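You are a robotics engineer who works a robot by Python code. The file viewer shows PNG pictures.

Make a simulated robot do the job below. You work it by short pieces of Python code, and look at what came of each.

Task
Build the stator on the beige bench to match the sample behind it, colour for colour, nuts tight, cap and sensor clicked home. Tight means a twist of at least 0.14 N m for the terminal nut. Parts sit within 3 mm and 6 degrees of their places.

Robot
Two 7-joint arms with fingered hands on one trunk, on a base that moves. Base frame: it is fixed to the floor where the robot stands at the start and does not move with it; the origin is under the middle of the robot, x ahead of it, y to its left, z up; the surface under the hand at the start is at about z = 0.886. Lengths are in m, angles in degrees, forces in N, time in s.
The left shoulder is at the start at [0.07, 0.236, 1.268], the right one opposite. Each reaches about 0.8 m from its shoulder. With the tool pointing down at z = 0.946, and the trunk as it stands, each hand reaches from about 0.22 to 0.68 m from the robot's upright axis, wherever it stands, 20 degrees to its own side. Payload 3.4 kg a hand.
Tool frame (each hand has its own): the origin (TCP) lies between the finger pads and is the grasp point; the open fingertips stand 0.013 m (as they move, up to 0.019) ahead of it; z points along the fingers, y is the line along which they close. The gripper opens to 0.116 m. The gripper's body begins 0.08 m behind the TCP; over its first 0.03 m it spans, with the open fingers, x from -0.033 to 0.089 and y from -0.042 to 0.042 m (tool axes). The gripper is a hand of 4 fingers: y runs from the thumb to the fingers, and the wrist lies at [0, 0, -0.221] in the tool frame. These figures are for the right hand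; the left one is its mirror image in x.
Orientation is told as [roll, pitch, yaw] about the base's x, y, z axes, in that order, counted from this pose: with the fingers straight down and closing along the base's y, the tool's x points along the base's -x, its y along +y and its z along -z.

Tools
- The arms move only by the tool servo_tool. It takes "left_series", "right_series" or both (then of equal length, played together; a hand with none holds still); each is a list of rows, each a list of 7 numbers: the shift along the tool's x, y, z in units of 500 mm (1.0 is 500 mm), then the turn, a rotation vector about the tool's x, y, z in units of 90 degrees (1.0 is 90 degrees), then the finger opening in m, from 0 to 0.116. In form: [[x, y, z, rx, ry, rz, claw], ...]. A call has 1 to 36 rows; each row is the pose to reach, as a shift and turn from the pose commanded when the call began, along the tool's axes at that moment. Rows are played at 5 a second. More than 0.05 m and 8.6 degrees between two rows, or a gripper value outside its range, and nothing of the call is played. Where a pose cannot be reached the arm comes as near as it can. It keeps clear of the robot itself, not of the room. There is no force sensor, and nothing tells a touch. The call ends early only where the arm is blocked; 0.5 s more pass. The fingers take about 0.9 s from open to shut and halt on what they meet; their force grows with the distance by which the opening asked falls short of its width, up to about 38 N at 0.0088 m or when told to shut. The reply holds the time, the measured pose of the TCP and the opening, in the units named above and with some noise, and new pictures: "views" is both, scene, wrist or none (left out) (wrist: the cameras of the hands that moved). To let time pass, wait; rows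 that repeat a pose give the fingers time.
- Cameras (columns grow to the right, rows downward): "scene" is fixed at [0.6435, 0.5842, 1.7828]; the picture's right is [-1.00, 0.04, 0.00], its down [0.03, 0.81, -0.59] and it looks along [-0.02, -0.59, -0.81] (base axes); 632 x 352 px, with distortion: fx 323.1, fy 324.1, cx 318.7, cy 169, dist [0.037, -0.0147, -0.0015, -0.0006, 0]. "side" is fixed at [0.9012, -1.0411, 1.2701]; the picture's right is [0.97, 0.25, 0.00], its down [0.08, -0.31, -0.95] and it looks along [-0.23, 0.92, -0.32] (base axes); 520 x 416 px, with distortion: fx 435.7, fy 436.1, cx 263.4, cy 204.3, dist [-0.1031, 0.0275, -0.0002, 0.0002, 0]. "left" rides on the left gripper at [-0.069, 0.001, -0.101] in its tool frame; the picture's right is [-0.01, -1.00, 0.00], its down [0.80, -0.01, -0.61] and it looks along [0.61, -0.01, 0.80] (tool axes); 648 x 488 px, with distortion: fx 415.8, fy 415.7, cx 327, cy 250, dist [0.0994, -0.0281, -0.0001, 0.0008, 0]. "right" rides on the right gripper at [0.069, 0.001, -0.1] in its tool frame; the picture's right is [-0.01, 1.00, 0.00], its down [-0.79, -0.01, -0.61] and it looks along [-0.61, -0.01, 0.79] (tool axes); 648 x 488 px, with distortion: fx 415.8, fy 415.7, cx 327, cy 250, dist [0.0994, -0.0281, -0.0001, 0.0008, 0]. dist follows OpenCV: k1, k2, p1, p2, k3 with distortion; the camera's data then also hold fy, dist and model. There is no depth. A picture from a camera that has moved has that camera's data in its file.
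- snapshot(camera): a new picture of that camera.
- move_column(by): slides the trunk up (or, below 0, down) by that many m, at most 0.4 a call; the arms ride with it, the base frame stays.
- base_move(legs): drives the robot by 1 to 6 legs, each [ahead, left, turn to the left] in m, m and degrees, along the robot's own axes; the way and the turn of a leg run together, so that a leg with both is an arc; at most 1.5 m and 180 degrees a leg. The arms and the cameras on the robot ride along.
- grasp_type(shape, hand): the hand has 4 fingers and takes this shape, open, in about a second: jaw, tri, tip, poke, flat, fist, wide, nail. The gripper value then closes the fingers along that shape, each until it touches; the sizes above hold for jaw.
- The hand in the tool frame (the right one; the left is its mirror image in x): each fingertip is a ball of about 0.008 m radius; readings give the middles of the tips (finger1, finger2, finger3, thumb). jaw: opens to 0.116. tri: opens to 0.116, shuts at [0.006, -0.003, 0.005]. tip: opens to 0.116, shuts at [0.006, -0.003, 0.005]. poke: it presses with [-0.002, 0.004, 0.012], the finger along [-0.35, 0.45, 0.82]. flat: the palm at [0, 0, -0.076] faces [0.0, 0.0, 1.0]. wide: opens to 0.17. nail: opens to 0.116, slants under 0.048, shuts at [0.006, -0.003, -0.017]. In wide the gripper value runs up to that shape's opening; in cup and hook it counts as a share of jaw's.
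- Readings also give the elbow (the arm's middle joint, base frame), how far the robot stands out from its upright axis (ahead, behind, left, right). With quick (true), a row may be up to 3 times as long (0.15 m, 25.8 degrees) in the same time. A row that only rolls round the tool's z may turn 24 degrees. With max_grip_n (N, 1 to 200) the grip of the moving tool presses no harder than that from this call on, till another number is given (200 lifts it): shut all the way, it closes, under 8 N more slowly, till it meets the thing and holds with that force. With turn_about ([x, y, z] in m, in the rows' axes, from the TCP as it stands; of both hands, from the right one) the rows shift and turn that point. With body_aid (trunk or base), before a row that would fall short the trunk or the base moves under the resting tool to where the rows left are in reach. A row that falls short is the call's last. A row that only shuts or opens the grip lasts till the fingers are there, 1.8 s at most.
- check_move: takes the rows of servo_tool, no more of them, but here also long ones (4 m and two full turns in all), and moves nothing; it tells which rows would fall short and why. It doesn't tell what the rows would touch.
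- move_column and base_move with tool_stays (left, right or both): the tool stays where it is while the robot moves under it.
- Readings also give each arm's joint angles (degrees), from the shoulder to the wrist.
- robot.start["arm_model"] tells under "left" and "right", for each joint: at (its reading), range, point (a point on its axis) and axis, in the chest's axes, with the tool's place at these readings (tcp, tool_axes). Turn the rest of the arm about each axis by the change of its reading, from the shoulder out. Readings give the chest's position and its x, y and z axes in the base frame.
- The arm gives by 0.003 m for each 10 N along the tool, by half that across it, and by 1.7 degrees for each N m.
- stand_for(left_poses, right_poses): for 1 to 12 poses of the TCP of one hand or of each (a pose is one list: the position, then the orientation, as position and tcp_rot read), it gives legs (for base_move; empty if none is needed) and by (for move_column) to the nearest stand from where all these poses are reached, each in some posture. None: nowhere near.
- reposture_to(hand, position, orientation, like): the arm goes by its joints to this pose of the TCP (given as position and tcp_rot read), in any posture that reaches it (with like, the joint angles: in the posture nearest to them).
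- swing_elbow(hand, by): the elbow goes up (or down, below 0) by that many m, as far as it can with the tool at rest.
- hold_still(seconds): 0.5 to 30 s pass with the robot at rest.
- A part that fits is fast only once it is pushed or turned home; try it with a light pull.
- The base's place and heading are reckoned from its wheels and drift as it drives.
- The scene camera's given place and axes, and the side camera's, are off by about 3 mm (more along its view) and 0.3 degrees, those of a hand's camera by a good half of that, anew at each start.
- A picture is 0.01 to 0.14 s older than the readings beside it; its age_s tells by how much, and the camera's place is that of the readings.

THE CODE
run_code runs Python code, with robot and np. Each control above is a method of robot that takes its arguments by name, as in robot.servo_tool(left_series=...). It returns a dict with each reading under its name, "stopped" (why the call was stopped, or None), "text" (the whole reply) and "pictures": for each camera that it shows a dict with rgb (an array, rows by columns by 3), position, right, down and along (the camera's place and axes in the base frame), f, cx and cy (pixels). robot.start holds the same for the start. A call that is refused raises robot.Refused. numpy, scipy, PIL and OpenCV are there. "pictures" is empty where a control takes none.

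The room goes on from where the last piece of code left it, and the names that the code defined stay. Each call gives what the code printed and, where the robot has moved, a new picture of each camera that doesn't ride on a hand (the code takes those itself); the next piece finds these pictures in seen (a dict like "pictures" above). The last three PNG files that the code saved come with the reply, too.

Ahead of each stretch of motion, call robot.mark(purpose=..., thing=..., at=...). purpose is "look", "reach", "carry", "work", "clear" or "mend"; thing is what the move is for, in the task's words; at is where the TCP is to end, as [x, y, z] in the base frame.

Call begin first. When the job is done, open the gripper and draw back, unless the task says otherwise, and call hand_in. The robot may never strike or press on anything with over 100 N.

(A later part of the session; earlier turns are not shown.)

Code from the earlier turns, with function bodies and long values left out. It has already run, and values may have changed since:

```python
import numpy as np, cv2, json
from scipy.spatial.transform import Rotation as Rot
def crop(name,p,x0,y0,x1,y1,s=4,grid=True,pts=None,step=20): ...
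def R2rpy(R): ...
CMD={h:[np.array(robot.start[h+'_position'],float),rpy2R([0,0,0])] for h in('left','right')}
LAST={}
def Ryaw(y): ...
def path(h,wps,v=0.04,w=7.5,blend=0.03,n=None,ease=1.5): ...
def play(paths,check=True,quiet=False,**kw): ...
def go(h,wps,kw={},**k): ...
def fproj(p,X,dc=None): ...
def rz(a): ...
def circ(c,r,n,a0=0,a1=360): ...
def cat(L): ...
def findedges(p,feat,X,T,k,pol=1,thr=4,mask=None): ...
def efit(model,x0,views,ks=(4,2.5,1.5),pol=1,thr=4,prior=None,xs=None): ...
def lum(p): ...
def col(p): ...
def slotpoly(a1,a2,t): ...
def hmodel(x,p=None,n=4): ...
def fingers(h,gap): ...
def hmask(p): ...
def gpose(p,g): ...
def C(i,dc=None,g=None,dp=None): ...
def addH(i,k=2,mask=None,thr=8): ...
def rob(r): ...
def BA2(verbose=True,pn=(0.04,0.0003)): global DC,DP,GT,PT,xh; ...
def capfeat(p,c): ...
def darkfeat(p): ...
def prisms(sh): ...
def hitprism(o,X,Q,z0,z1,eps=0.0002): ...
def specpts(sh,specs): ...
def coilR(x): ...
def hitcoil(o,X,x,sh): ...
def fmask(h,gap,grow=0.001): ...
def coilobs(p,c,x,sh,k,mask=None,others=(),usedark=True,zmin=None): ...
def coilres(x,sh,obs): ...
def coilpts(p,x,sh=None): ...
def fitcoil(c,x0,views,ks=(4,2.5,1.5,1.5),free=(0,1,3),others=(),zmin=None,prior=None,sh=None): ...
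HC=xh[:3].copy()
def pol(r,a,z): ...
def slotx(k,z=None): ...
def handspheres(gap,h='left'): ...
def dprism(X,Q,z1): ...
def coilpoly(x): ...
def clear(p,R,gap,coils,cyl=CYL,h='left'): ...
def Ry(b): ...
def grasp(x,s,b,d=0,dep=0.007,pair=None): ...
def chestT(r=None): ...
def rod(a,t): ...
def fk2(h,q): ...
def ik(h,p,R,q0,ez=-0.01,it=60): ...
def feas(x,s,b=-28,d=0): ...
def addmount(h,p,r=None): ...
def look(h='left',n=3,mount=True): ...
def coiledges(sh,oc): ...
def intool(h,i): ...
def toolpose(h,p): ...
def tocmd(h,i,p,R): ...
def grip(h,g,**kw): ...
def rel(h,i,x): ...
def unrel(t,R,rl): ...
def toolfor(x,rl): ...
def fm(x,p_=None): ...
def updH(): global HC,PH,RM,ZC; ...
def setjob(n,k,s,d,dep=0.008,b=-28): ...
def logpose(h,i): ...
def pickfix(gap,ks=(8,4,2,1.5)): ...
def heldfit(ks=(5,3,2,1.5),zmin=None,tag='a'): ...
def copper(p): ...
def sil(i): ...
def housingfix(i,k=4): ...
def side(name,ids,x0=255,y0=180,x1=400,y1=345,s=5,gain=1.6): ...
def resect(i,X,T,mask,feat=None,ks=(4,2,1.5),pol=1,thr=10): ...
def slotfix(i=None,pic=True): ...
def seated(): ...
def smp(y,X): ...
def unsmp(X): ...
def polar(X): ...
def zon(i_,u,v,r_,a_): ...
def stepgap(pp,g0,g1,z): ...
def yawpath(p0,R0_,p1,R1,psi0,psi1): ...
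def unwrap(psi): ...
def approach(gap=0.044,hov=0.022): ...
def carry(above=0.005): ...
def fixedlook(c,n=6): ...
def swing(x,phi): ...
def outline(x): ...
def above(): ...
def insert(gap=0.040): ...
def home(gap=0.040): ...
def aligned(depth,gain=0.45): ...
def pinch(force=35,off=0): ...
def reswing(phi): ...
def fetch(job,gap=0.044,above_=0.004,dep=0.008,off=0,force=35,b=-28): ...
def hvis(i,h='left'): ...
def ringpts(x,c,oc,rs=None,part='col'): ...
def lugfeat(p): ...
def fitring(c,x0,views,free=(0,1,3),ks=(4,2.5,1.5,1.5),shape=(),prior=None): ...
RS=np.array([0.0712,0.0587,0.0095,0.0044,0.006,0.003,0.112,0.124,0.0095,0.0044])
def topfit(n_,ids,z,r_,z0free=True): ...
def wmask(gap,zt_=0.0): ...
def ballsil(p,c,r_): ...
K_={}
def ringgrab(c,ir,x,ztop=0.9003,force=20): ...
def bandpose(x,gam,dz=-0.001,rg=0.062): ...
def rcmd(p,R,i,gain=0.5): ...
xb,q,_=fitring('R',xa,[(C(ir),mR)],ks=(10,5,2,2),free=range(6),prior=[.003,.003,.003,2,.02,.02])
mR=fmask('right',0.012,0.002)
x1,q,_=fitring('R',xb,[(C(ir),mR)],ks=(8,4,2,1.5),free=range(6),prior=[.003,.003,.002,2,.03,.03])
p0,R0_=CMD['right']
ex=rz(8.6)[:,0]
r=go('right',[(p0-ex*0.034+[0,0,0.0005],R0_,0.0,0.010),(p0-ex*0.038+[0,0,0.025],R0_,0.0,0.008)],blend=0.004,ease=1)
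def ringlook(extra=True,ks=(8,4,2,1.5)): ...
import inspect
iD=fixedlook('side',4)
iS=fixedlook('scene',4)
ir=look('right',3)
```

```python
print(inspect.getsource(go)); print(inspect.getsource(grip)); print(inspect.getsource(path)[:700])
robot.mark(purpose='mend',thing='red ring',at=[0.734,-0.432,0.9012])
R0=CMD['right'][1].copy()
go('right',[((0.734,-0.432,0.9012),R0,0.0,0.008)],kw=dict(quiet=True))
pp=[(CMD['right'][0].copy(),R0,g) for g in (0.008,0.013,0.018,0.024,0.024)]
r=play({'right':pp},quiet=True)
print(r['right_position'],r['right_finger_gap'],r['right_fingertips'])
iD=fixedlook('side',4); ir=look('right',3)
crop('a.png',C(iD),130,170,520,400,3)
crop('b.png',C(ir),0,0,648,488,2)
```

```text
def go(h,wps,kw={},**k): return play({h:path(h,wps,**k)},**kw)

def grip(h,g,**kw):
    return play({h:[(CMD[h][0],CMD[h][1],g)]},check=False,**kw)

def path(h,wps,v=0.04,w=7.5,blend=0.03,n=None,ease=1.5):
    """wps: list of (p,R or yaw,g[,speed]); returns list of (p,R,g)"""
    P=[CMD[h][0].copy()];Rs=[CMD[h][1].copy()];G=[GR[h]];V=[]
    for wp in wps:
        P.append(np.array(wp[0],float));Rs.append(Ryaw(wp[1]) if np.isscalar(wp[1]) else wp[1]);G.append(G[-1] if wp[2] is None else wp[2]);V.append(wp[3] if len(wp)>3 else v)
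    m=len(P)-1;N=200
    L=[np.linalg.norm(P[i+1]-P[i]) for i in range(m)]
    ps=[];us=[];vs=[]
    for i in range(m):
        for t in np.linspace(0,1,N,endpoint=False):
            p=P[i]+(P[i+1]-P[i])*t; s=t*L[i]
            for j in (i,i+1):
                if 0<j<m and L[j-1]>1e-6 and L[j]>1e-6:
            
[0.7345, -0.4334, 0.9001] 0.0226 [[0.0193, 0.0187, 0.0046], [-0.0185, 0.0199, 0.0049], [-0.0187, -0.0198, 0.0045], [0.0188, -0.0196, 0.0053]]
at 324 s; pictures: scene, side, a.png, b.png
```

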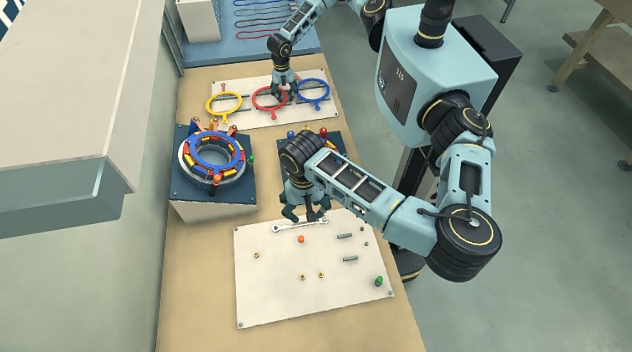

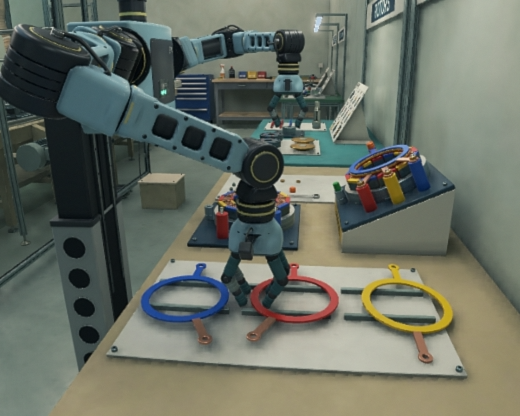

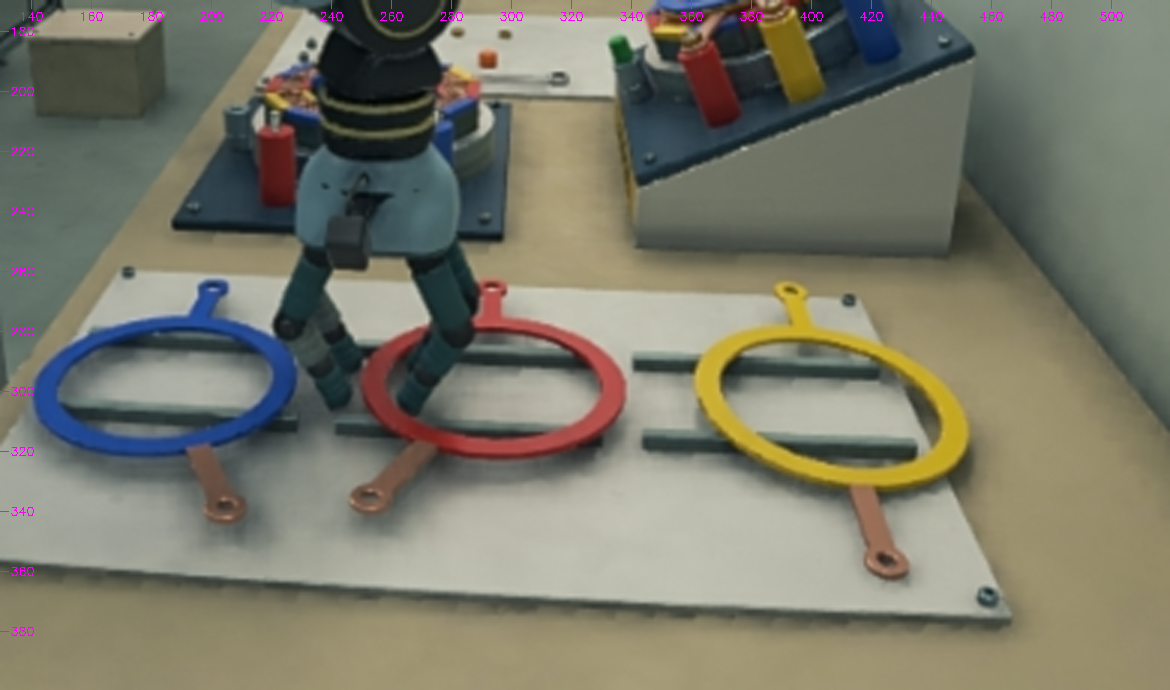

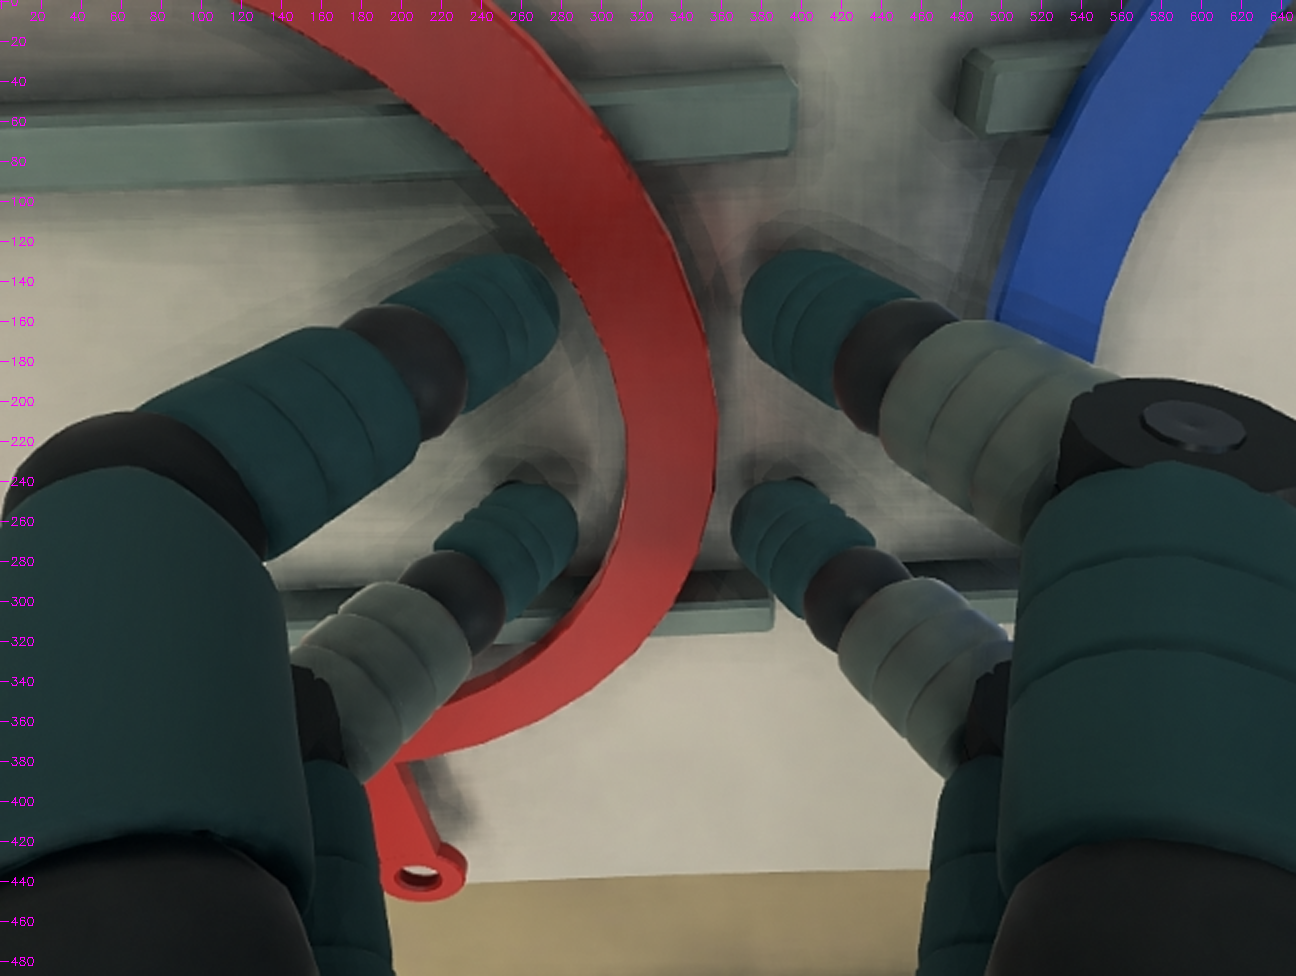

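```python
t,R=logpose('right',ir);print(t,R2rpy(R))
mR=fmask('right',0.024,0.002)
x0=np.array([0.797,-0.425,0.900,8,0,0])
xs,q,_=fitring('R',x0,[(C(iD),None)],ks=(6,4,2,2));print('side',xs.round(4),q)
xh,q,_=fitring('R',xs,[(C(ir),mR)],ks=(10,6,3,1.5),free=(0,1,2,3));print('hand',xh.round(4),q)
xh2,q,_=fitring('R',xh,[(C(ir),mR)],ks=(3,1.5),free=range(6));print('hand6',xh2.round(4),q)
xY,q,_=fitring('Y',[0.978,-0.402,0.900,9.6,0,0],[(C(iD),None)],ks=(6,4,2,2));print('Y',xY.round(4),q)
xB,q,_=fitring('B',[0.6242,-0.4678,0.900,8.7,0,0],[(C(iD),None)],ks=(6,4,2,2));print('B',xB.round(4),q)
crop('b.png',C(ir),0,0,648,488,2,pts=fproj(C(ir),ringpts(xh,'R',C(ir)['position'])[0]))
print(RS)
print(robot.start['text'][:1500] if 'text' in robot.start else '')
```

```text
r94 arm err mm [ 0.9 -1.3 -1.4] deg [-0.13 -0.28 -0.38]
[ 0.73494015 -0.43332304  0.899822  ] [-0.13147447 -0.27829836 -0.37765433]
side [ 0.7987 -0.4264  0.9    10.9909  0.      0.    ] (184, 161, 0.36)
hand [ 0.7964 -0.4268  0.9003 10.8256  0.      0.    ] (71, 60, 0.28)
hand6 [ 0.7963 -0.4267  0.9003 10.8071  0.0007 -0.0031] (71, 59, 0.24)
Y [ 0.9774 -0.4057  0.9     8.2193  0.      0.    ] (140, 53, 1.0)
B [ 0.6253 -0.4692  0.9     8.5458  0.      0.    ] (193, 153, 0.27)
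[0.0715 0.0586 0.0096 0.0048 0.006  0.003  0.112  0.124  0.0095 0.0044]
clock: 0.0
left_position: [0.4882, 0.3296, 1.2023]
left_tcp_rot: [0.0, 0.1, 0.0]
left_finger_gap: 0.1159
left_shape: jaw
left_fingertips: [[-0.0188, 0.0659, 0.0044], [0.0188, 0.0655, 0.0053], [0.0188, -0.0663, 0.0049], [-0.019, -0.0657, 0.0052]]
left_joint angles: [95.5, 57.3, -69.3, 88.7, -87.4, 115.3, -57.5]
left_elbow: [0.2399, 0.4523, 1.2938]
right_position: [0.5488, -0.1529, 1.1875]
right_tcp_rot: [0.0, 0.0, -0.1]
right_finger_gap: 0.1159
right_shape: jaw
right_fingertips: [[0.0192, 0.0665, 0.0058], [-0.0194, 0.0662, 0.0048], [-0.0189, -0.0659, 0.005], [0.0189, -0.0662, 0.0046]]
right_joint angles: [92.1, 25.4, -65.8, 71.5, -96.7, 114.2, 135.1]
right_elbow: [0.3264, -0.3285, 1.2879]
trunk travel left (down, up): [-0.775, 0.165]
robot x, y, heading: [-0.0014, -0.0032, -0.1]
stands out: [0.599, 0.263, 0.522, 0.405]
chest position: [0.0028, 0.0011, 1.2681]
chest axes: [[1.0, 0.0, -0.0032], [0.0, 1.0, -0.0007], [0.0032, 0.0007, 1.0]]
at 324 s; pictures: b.png
```

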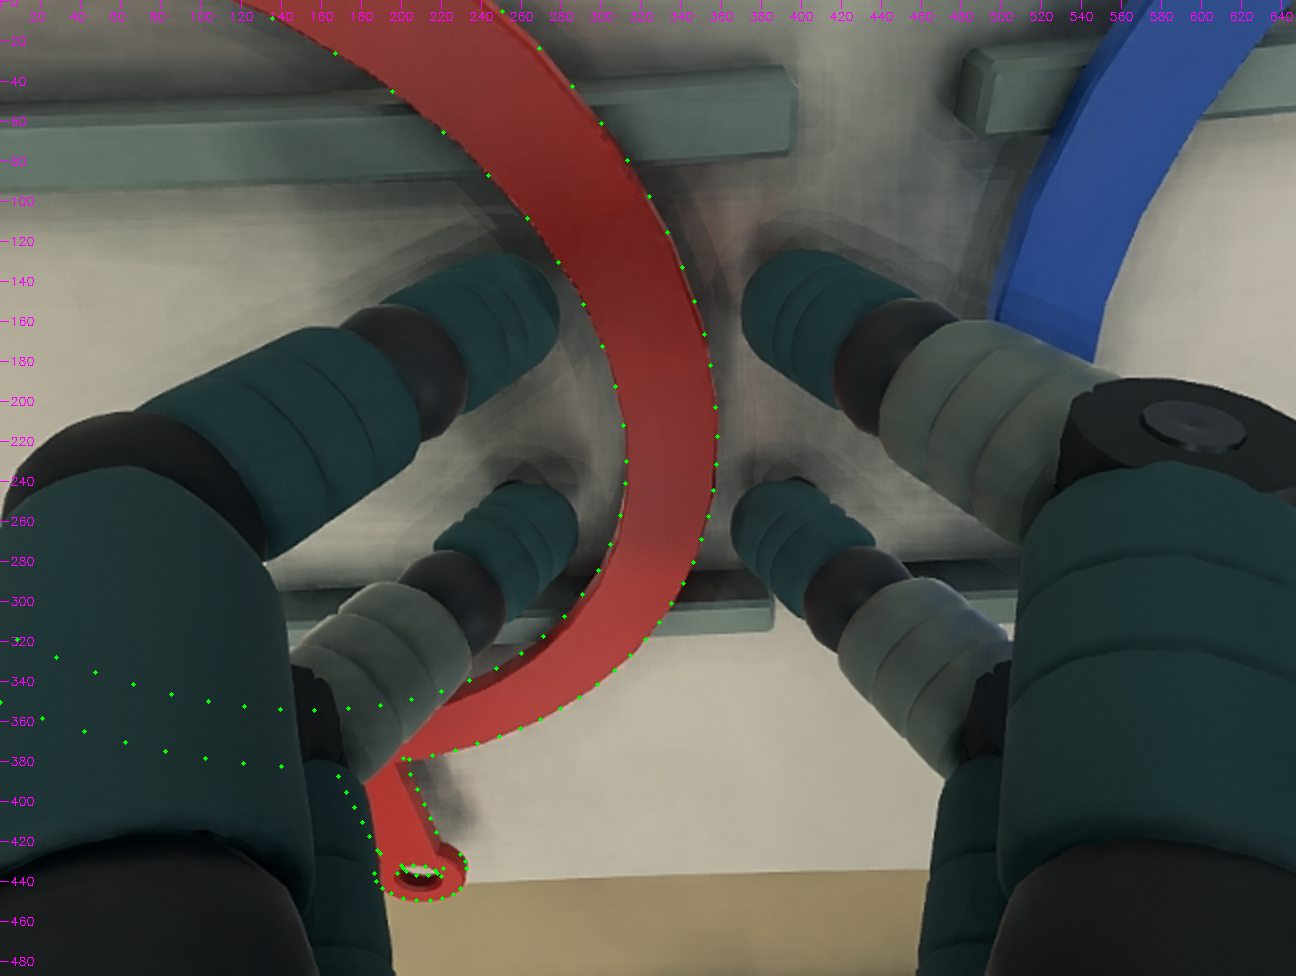

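```python
xR=xh.copy()
robot.mark(purpose='reach',thing='red ring',at=[xR[0],xR[1],0.9025])
Rg=Ryaw(xR[3]+90)
Rcm=Rot.from_rotvec(-np.radians([-0.1,-0.3,-0.38])).as_matrix()@Rg
pg=np.array([xR[0],xR[1],0.9025])-np.array([0.001,-0.0013,-0.0007])
p0=CMD['right'][0]
go('right',[((p0[0],p0[1],0.926),CMD['right'][1],0.024,0.014),((pg[0],pg[1],0.926),Rcm,0.066,0.025),(pg,Rcm,0.066,0.012)],blend=0.012,kw=dict(quiet=True))
ir=look('right',3);t,R=logpose('right',ir);print(t,LAST['right_fingertips'])
mR=fmask('right',0.066,0.002)
xh,q,_=fitring('R',xR,[(C(ir),mR)],ks=(6,3,1.5),free=(0,1,2,3));print('hand',xh.round(4),q)
print('ring centre in tool',(xh[:3]-t)@R)
crop('b.png',C(ir),0,0,648,488,2,pts=fproj(C(ir),ringpts(xh,'R',C(ir)['position'])[0]))
iD=fixedlook('side',4);crop('a.png',C(iD),220,220,380,360,7)
```

```text
r95 arm err mm [ 2.6 -1.1  3.7] deg [ 0.1  -0.32 -0.23]
[ 0.79796396 -0.42659086  0.90691552] [[0.0186, 0.0405, 0.0051], [-0.0194, 0.0413, 0.0043], [-0.0187, -0.0396, 0.0039], [0.0186, -0.0415, 0.0047]]
hand [ 0.8022 -0.4254  0.9004 25.3418  0.      0.    ] (56, 54, 0.19)
ring centre in tool [0.00440772 0.00009587 0.00650735]
at 329 s; pictures: scene, side, b.png, a.png
```

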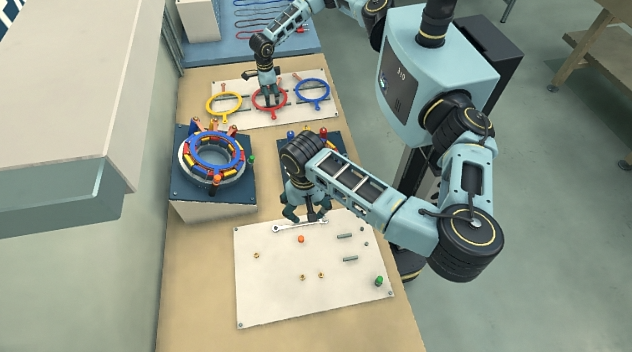

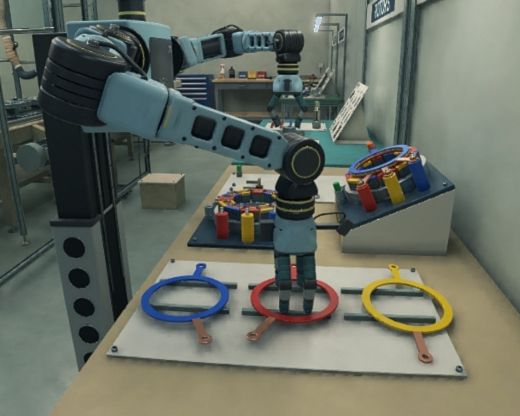

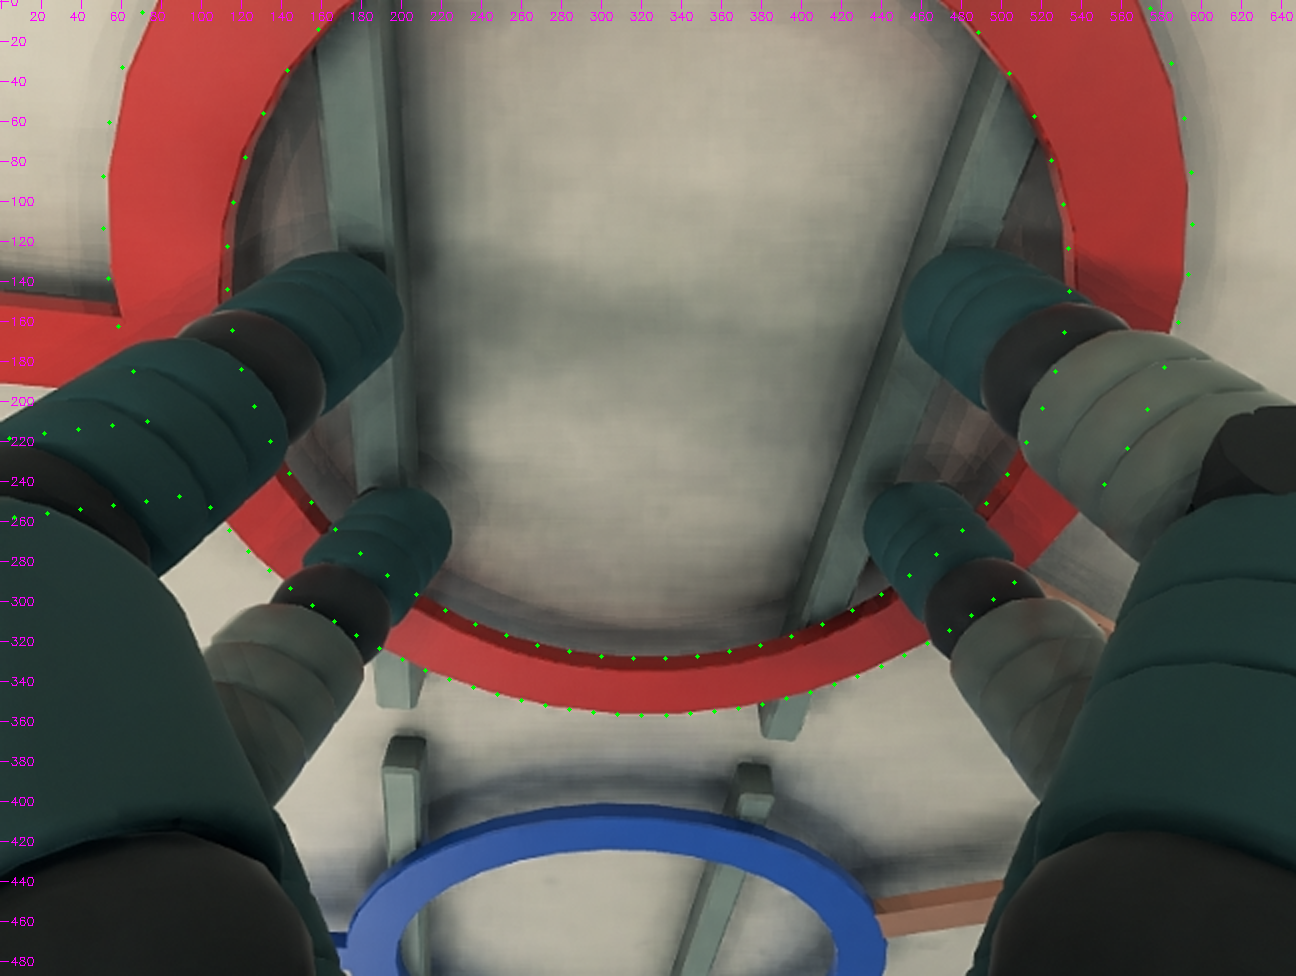

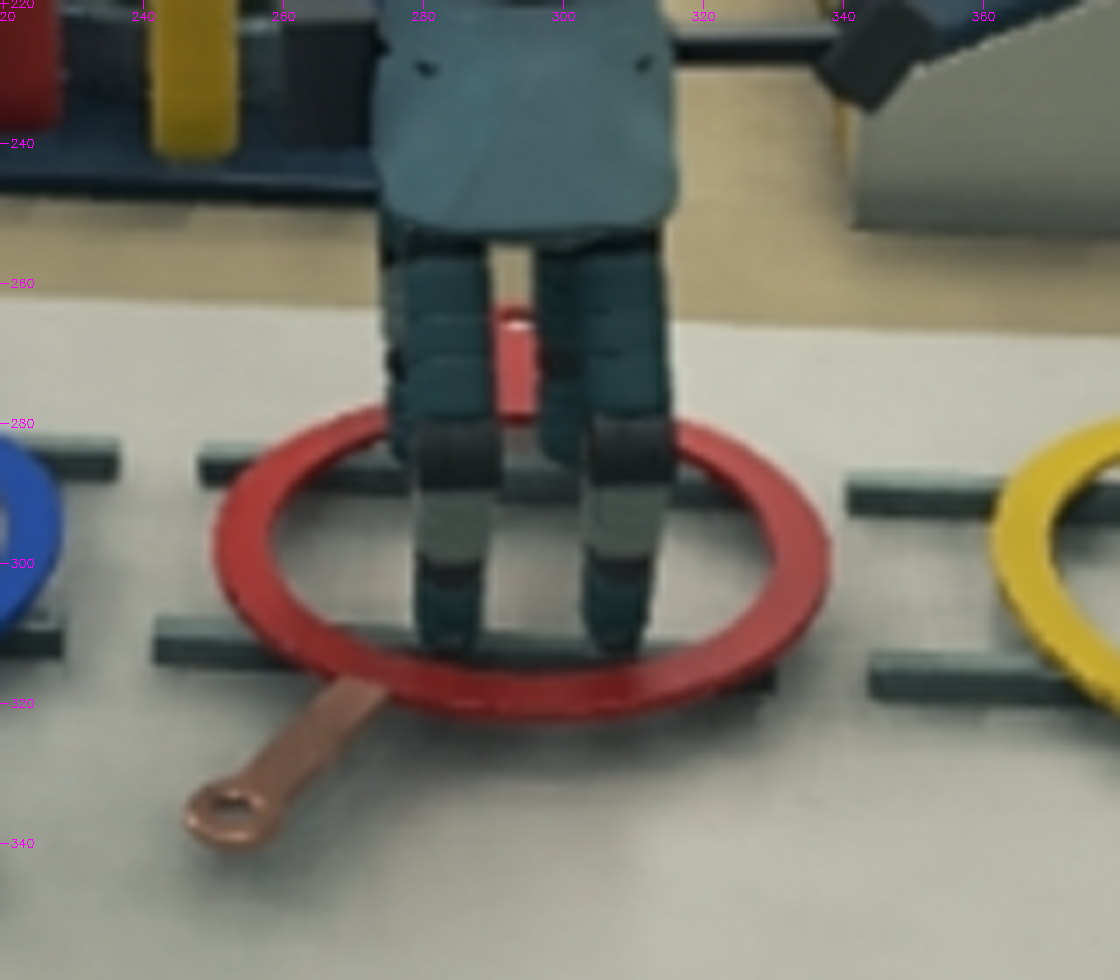

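```python
print(xR,Rg.round(3),CMD['right'],LAST['right_tcp_rot'],LAST['right_position'],LAST['right_joint angles'])
print(Ryaw(99).round(3))
```

```text
[ 0.79636569 -0.42678611  0.9003034  10.82563919  0.          0.        ] [[ 0.957  0.29   0.001]
 [ 0.29  -0.957 -0.008]
 [-0.002  0.008 -1.   ]] [array([ 0.79536569, -0.42548611,  0.9032    ]), array([[ 0.95507867,  0.29631724, -0.00456369],
       [ 0.29628802, -0.95507895, -0.00613281],
       [-0.00617594,  0.00450515, -0.99997078]])] [0.3, -0.1, -162.7] [0.795, -0.4267, 0.9086] [66.7, 79.6, -89.6, 101.1, -99.1, 68.9, -71.6]
[[ 0.966  0.259  0.   ]
 [ 0.259 -0.966 -0.008]
 [-0.002  0.008 -1.   ]]
at 329 s; pictures: none, as the robot has not moved
```

```python
R0=np.diag([-1.,1.,-1.])
print(R2rpy(CMD['right'][1]),R2rpy(CMD['left'][1]))
robot.mark(purpose='mend',thing='red ring',at=[xR[0],xR[1],0.9025])
Rg=Ryaw(xR[3]+90)
Rcm=Rot.from_rotvec(-np.radians([0,-0.3,-0.35])).as_matrix()@Rg
pg=np.array([xR[0],xR[1],0.9025])-np.array([0.001,-0.0013,-0.0004])
Rc0=CMD['right'][1].copy()
go('right',[(pg+[0,0,0.016],Rc0,0.066,0.012),(pg+[0,0,0.016],Rcm,0.066),(pg,Rcm,0.066,0.010)],w=8.3,blend=0.0,kw=dict(quiet=True))
ir=look('right',3);t,R=logpose('right',ir);print(t,R2rpy(R),LAST['right_fingertips'])
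mR=fmask('right',0.066,0.002)
xh,q,_=fitring('R',xR,[(C(ir),mR)],ks=(6,3,1.5),free=(0,1,2,3));print('hand',xh.round(4),q)
print('ring centre in tool',(xh[:3]-t)@R)
crop('b.png',C(ir),0,0,648,488,2,pts=fproj(C(ir),ringpts(xh,'R',C(ir)['position'])[0]))
iD=fixedlook('side',4);crop('a.png',C(iD),220,220,380,360,7)
```

```text
[   0.25813178   -0.35385749 -162.76487242] [ 0.  0. 99.]
r97 arm err mm [ 2.7 -1.  -0.9] deg [-0.15 -0.21 -0.22]
[ 0.79805493 -0.4265065   0.90204824] [  0.11939351   0.12502744 100.95073348] [[0.0186, 0.0405, 0.0051], [-0.0189, 0.0407, 0.0035], [-0.0193, -0.0418, 0.0046], [0.0186, -0.0415, 0.0047]]
hand [ 0.7991 -0.4269  0.9013 10.8393  0.      0.    ] (92, 85, 0.21)
ring centre in tool [ 0.00057945 -0.00093873  0.00073383]
at 332 s; pictures: scene, side, b.png, a.png
```

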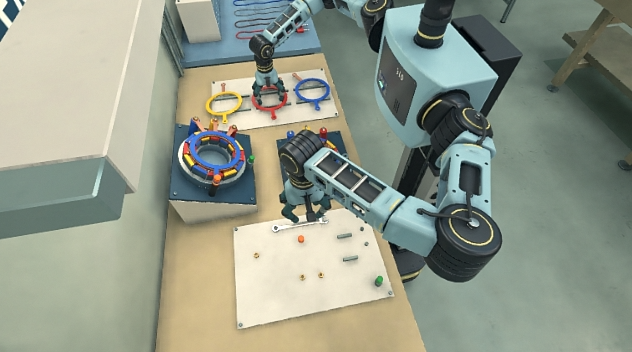

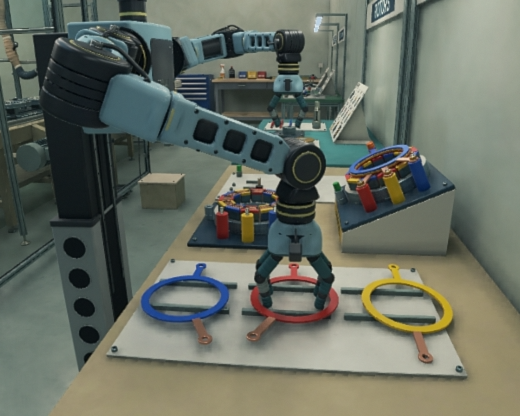

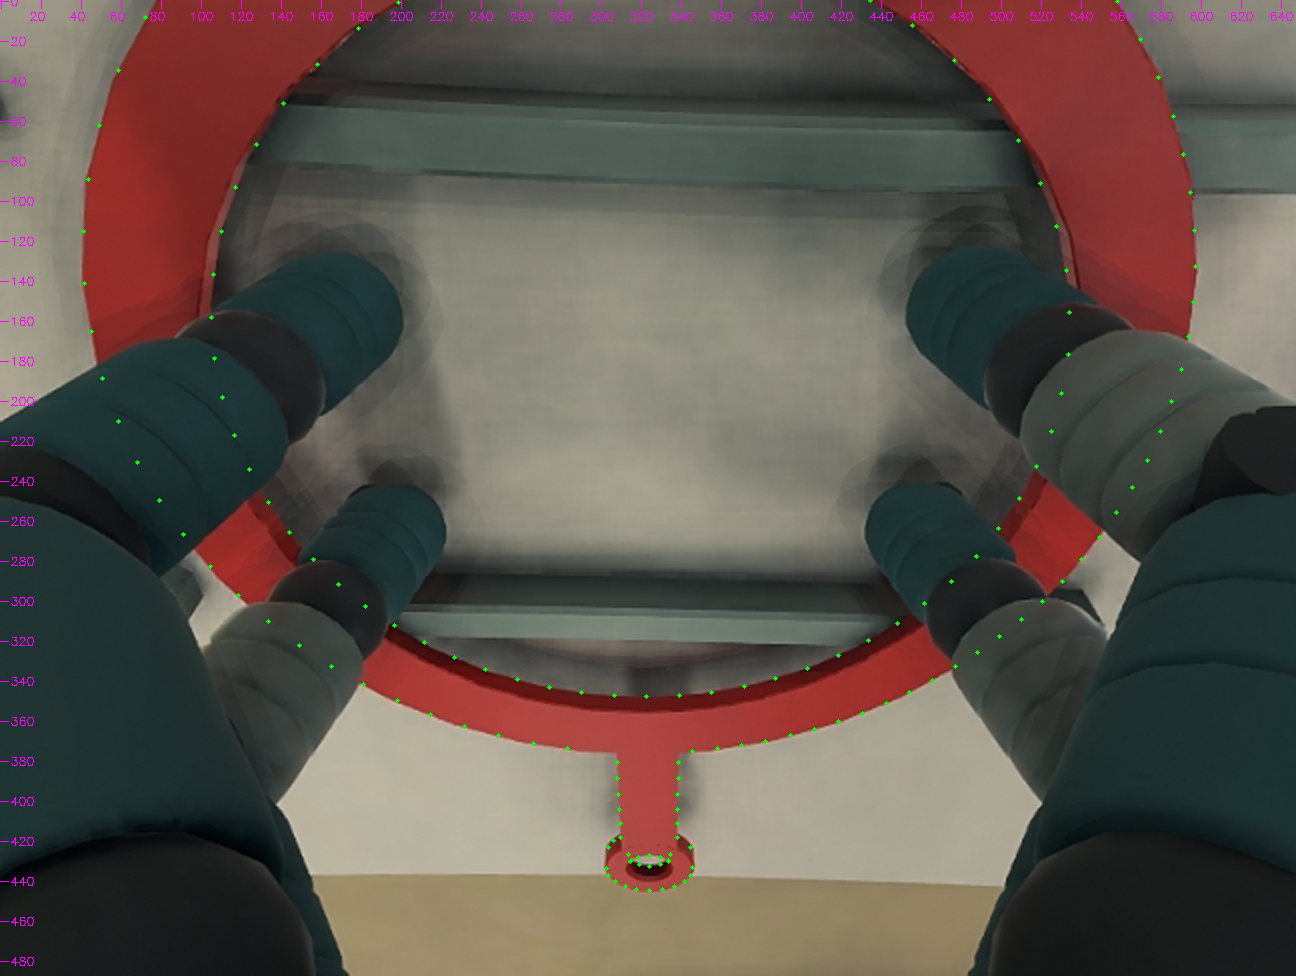

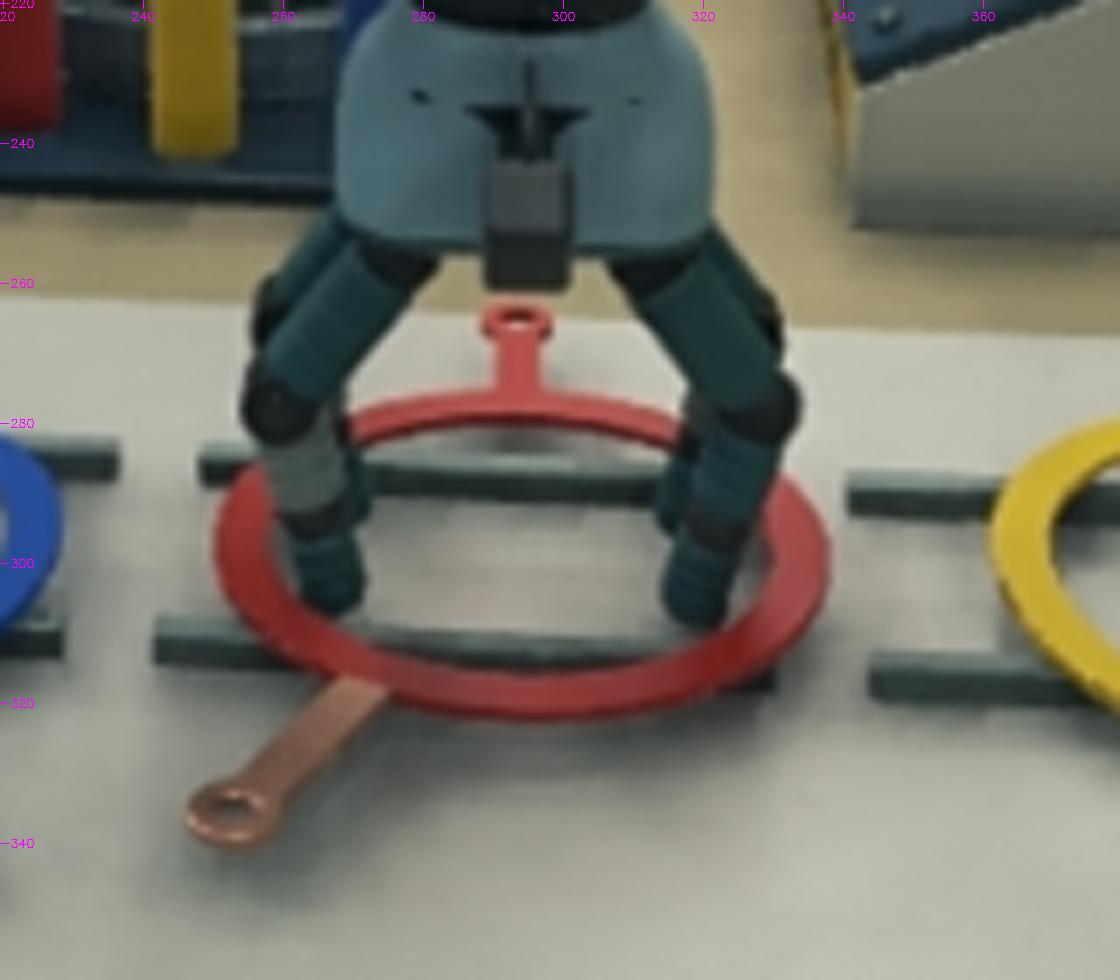

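```python
robot.mark(purpose='reach',thing='red ring',at=list(CMD['right'][0]))
pc=CMD['right'][0]+[0,0,0.001];Rk=CMD['right'][1].copy()
r=play({'right':[(pc,Rk,g) for g in (0.072,0.078,0.084,0.084)]},quiet=True)
print(r['right_position'],r['right_finger_gap'],r['right_fingertips'])
ir=look('right',3);t,R=logpose('right',ir)
mR=fmask('right',0.080,0.002)
xh,q,_=fitring('R',xh,[(C(ir),mR)],ks=(6,3,1.5),free=range(6));print('hand',xh.round(4),q)
print('ring centre in tool',(xh[:3]-t)@R)
crop('b.png',C(ir),0,0,648,488,2,pts=fproj(C(ir),ringpts(xh,'R',C(ir)['position'])[0]))
iD=fixedlook('side',4);crop('a.png',C(iD),220,220,380,360,7)
```

```text
[0.7962, -0.4251, 0.9038] 0.0799 [[0.0192, 0.0472, 0.0048], [-0.019, 0.0478, 0.005], [-0.0194, -0.0487, 0.0046], [0.0176, -0.0482, 0.0053]]
r99 arm err mm [ 1.2 -2.9 -0.7] deg [-0.06 -0.13 -0.19]
hand [ 0.7961 -0.4297  0.9014 10.9469  0.0001 -0.0018] (93, 88, 0.19)
ring centre in tool [0.00120506 0.00067988 0.00180223]
at 334 s; pictures: scene, side, b.png, a.png
```

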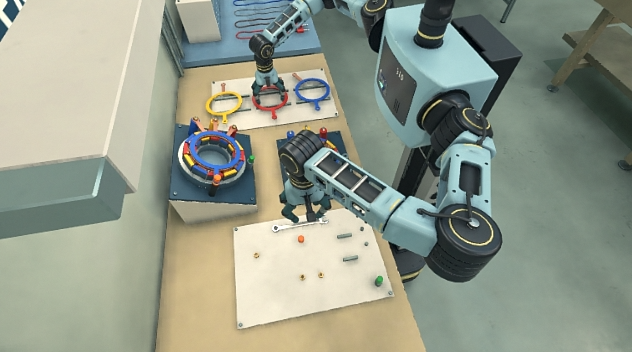

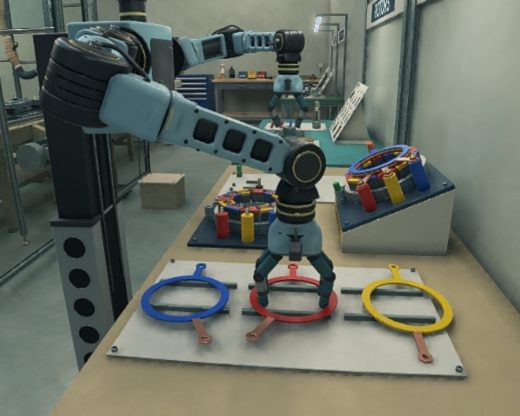

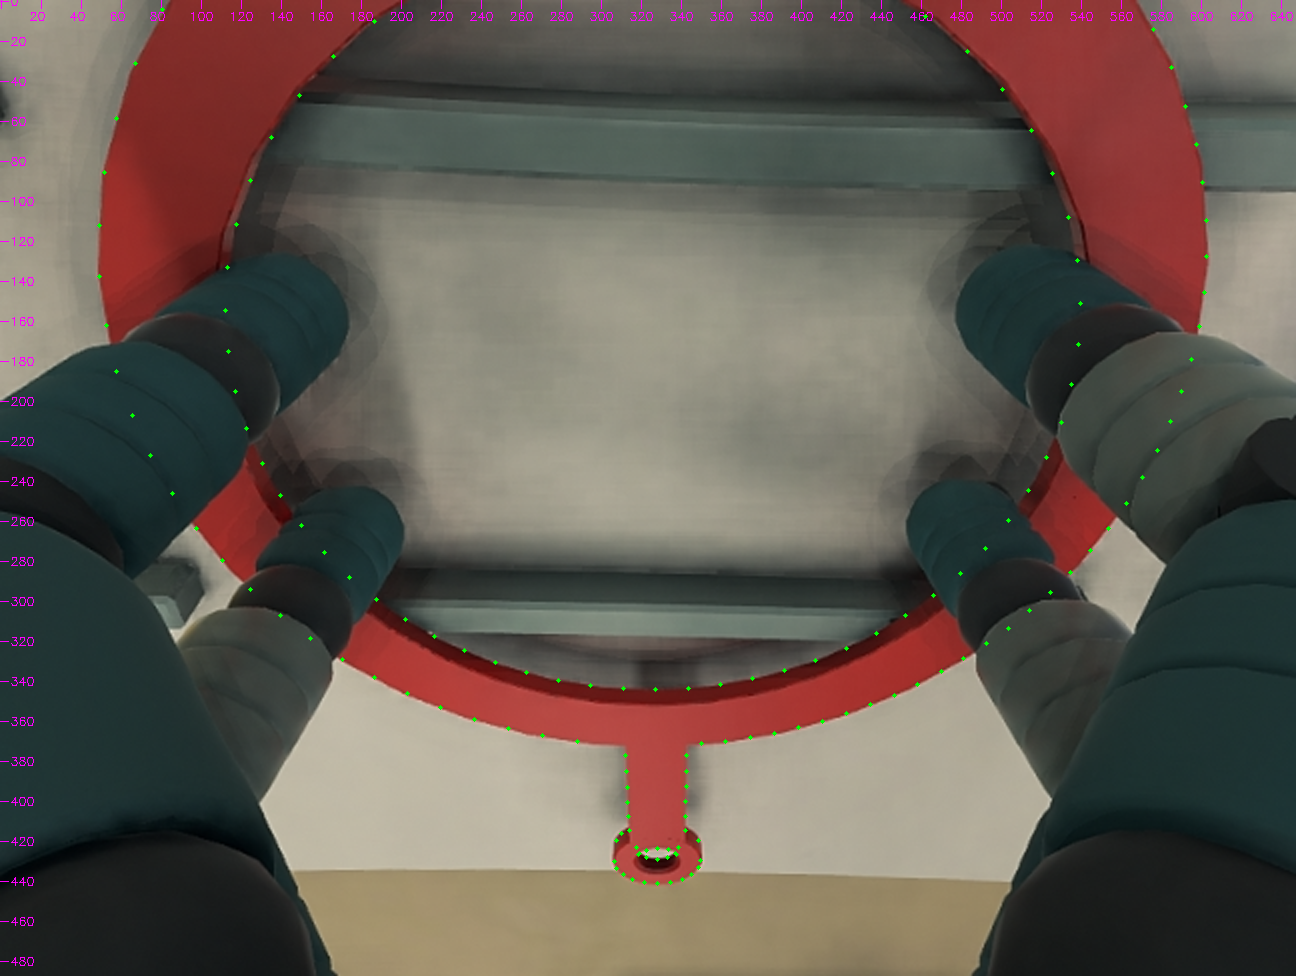

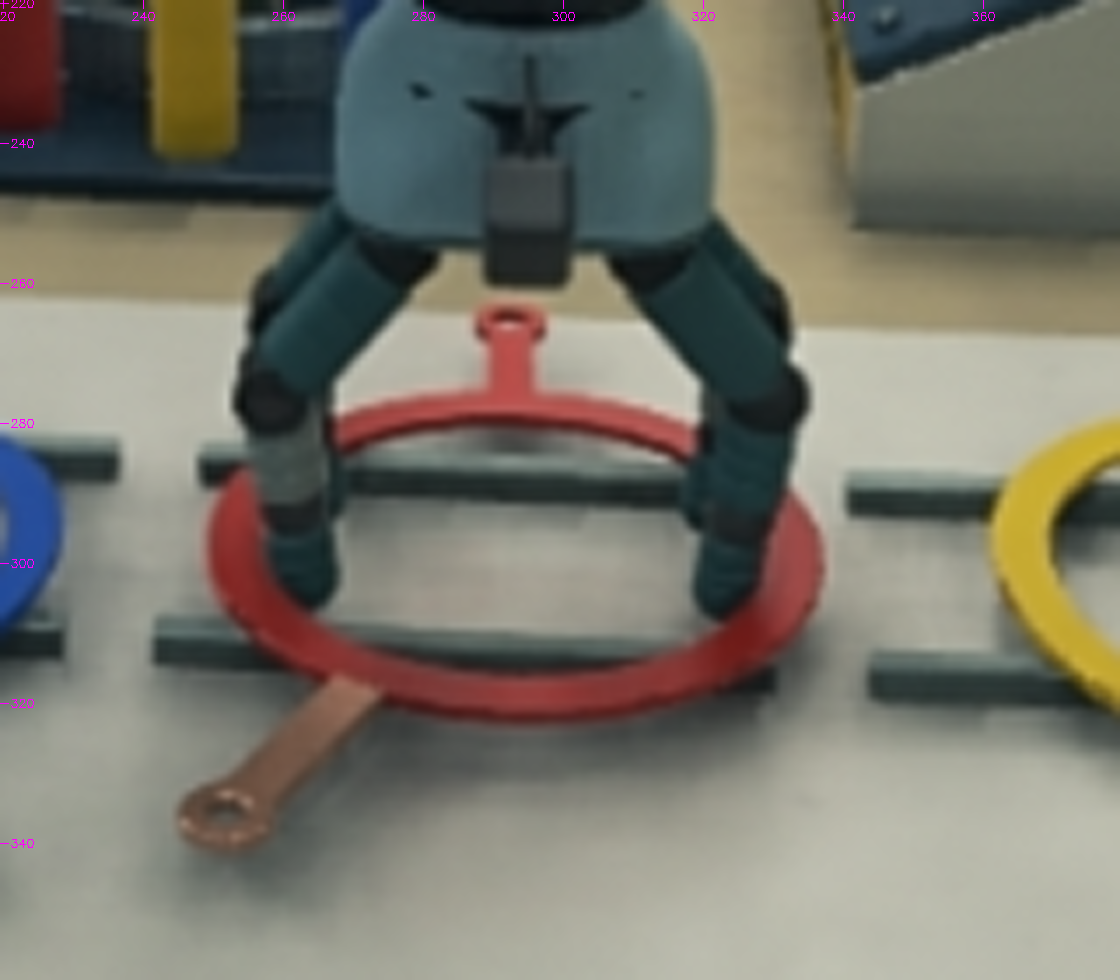

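```python
robot.mark(purpose='carry',thing='red ring',at=[HC[0],HC[1],0.96])
pc=CMD['right'][0].copy();Rk=CMD['right'][1].copy()
r=play({'right':[(pc,Rk,0.088),(pc,Rk,0.088)]+[(pc+[0,0,z],Rk,0.088) for z in (0.002,0.006,0.012,0.018,0.022)]},quiet=True)
print(r['right_position'],r['right_finger_gap'],r['right_fingertips'])
ir=look('right',3);t,R=logpose('right',ir)
x1=xh.copy();x1[2]+=0.022
xh,q,_=fitring('R',x1,[(C(ir),mR)],ks=(8,4,2,1.5),free=range(6));print('hand',xh.round(4),q)
print('ring centre in tool',(xh[:3]-t)@R)
crop('b.png',C(ir),0,0,648,488,2,pts=fproj(C(ir),ringpts(xh,'R',C(ir)['position'])[0]))
iD=fixedlook('side',4);crop('a.png',C(iD),220,220,380,360,7)
```

```text
[0.7973, -0.4248, 0.925] 0.0827 [[0.0202, 0.0472, 0.0048], [-0.0191, 0.0467, 0.0048], [-0.0184, -0.0486, 0.0048], [0.019, -0.0486, 0.0055]]
r101 arm err mm [ 1.7 -1.3 -1.5] deg [-0.14 -0.13 -0.05]
hand [ 0.7973 -0.428   0.9224 11.1188 -0.0021 -0.0043] (96, 83, 0.25)
ring centre in tool [0.00125774 0.00004592 0.00198685]
at 337 s; pictures: scene, side, b.png, a.png
```

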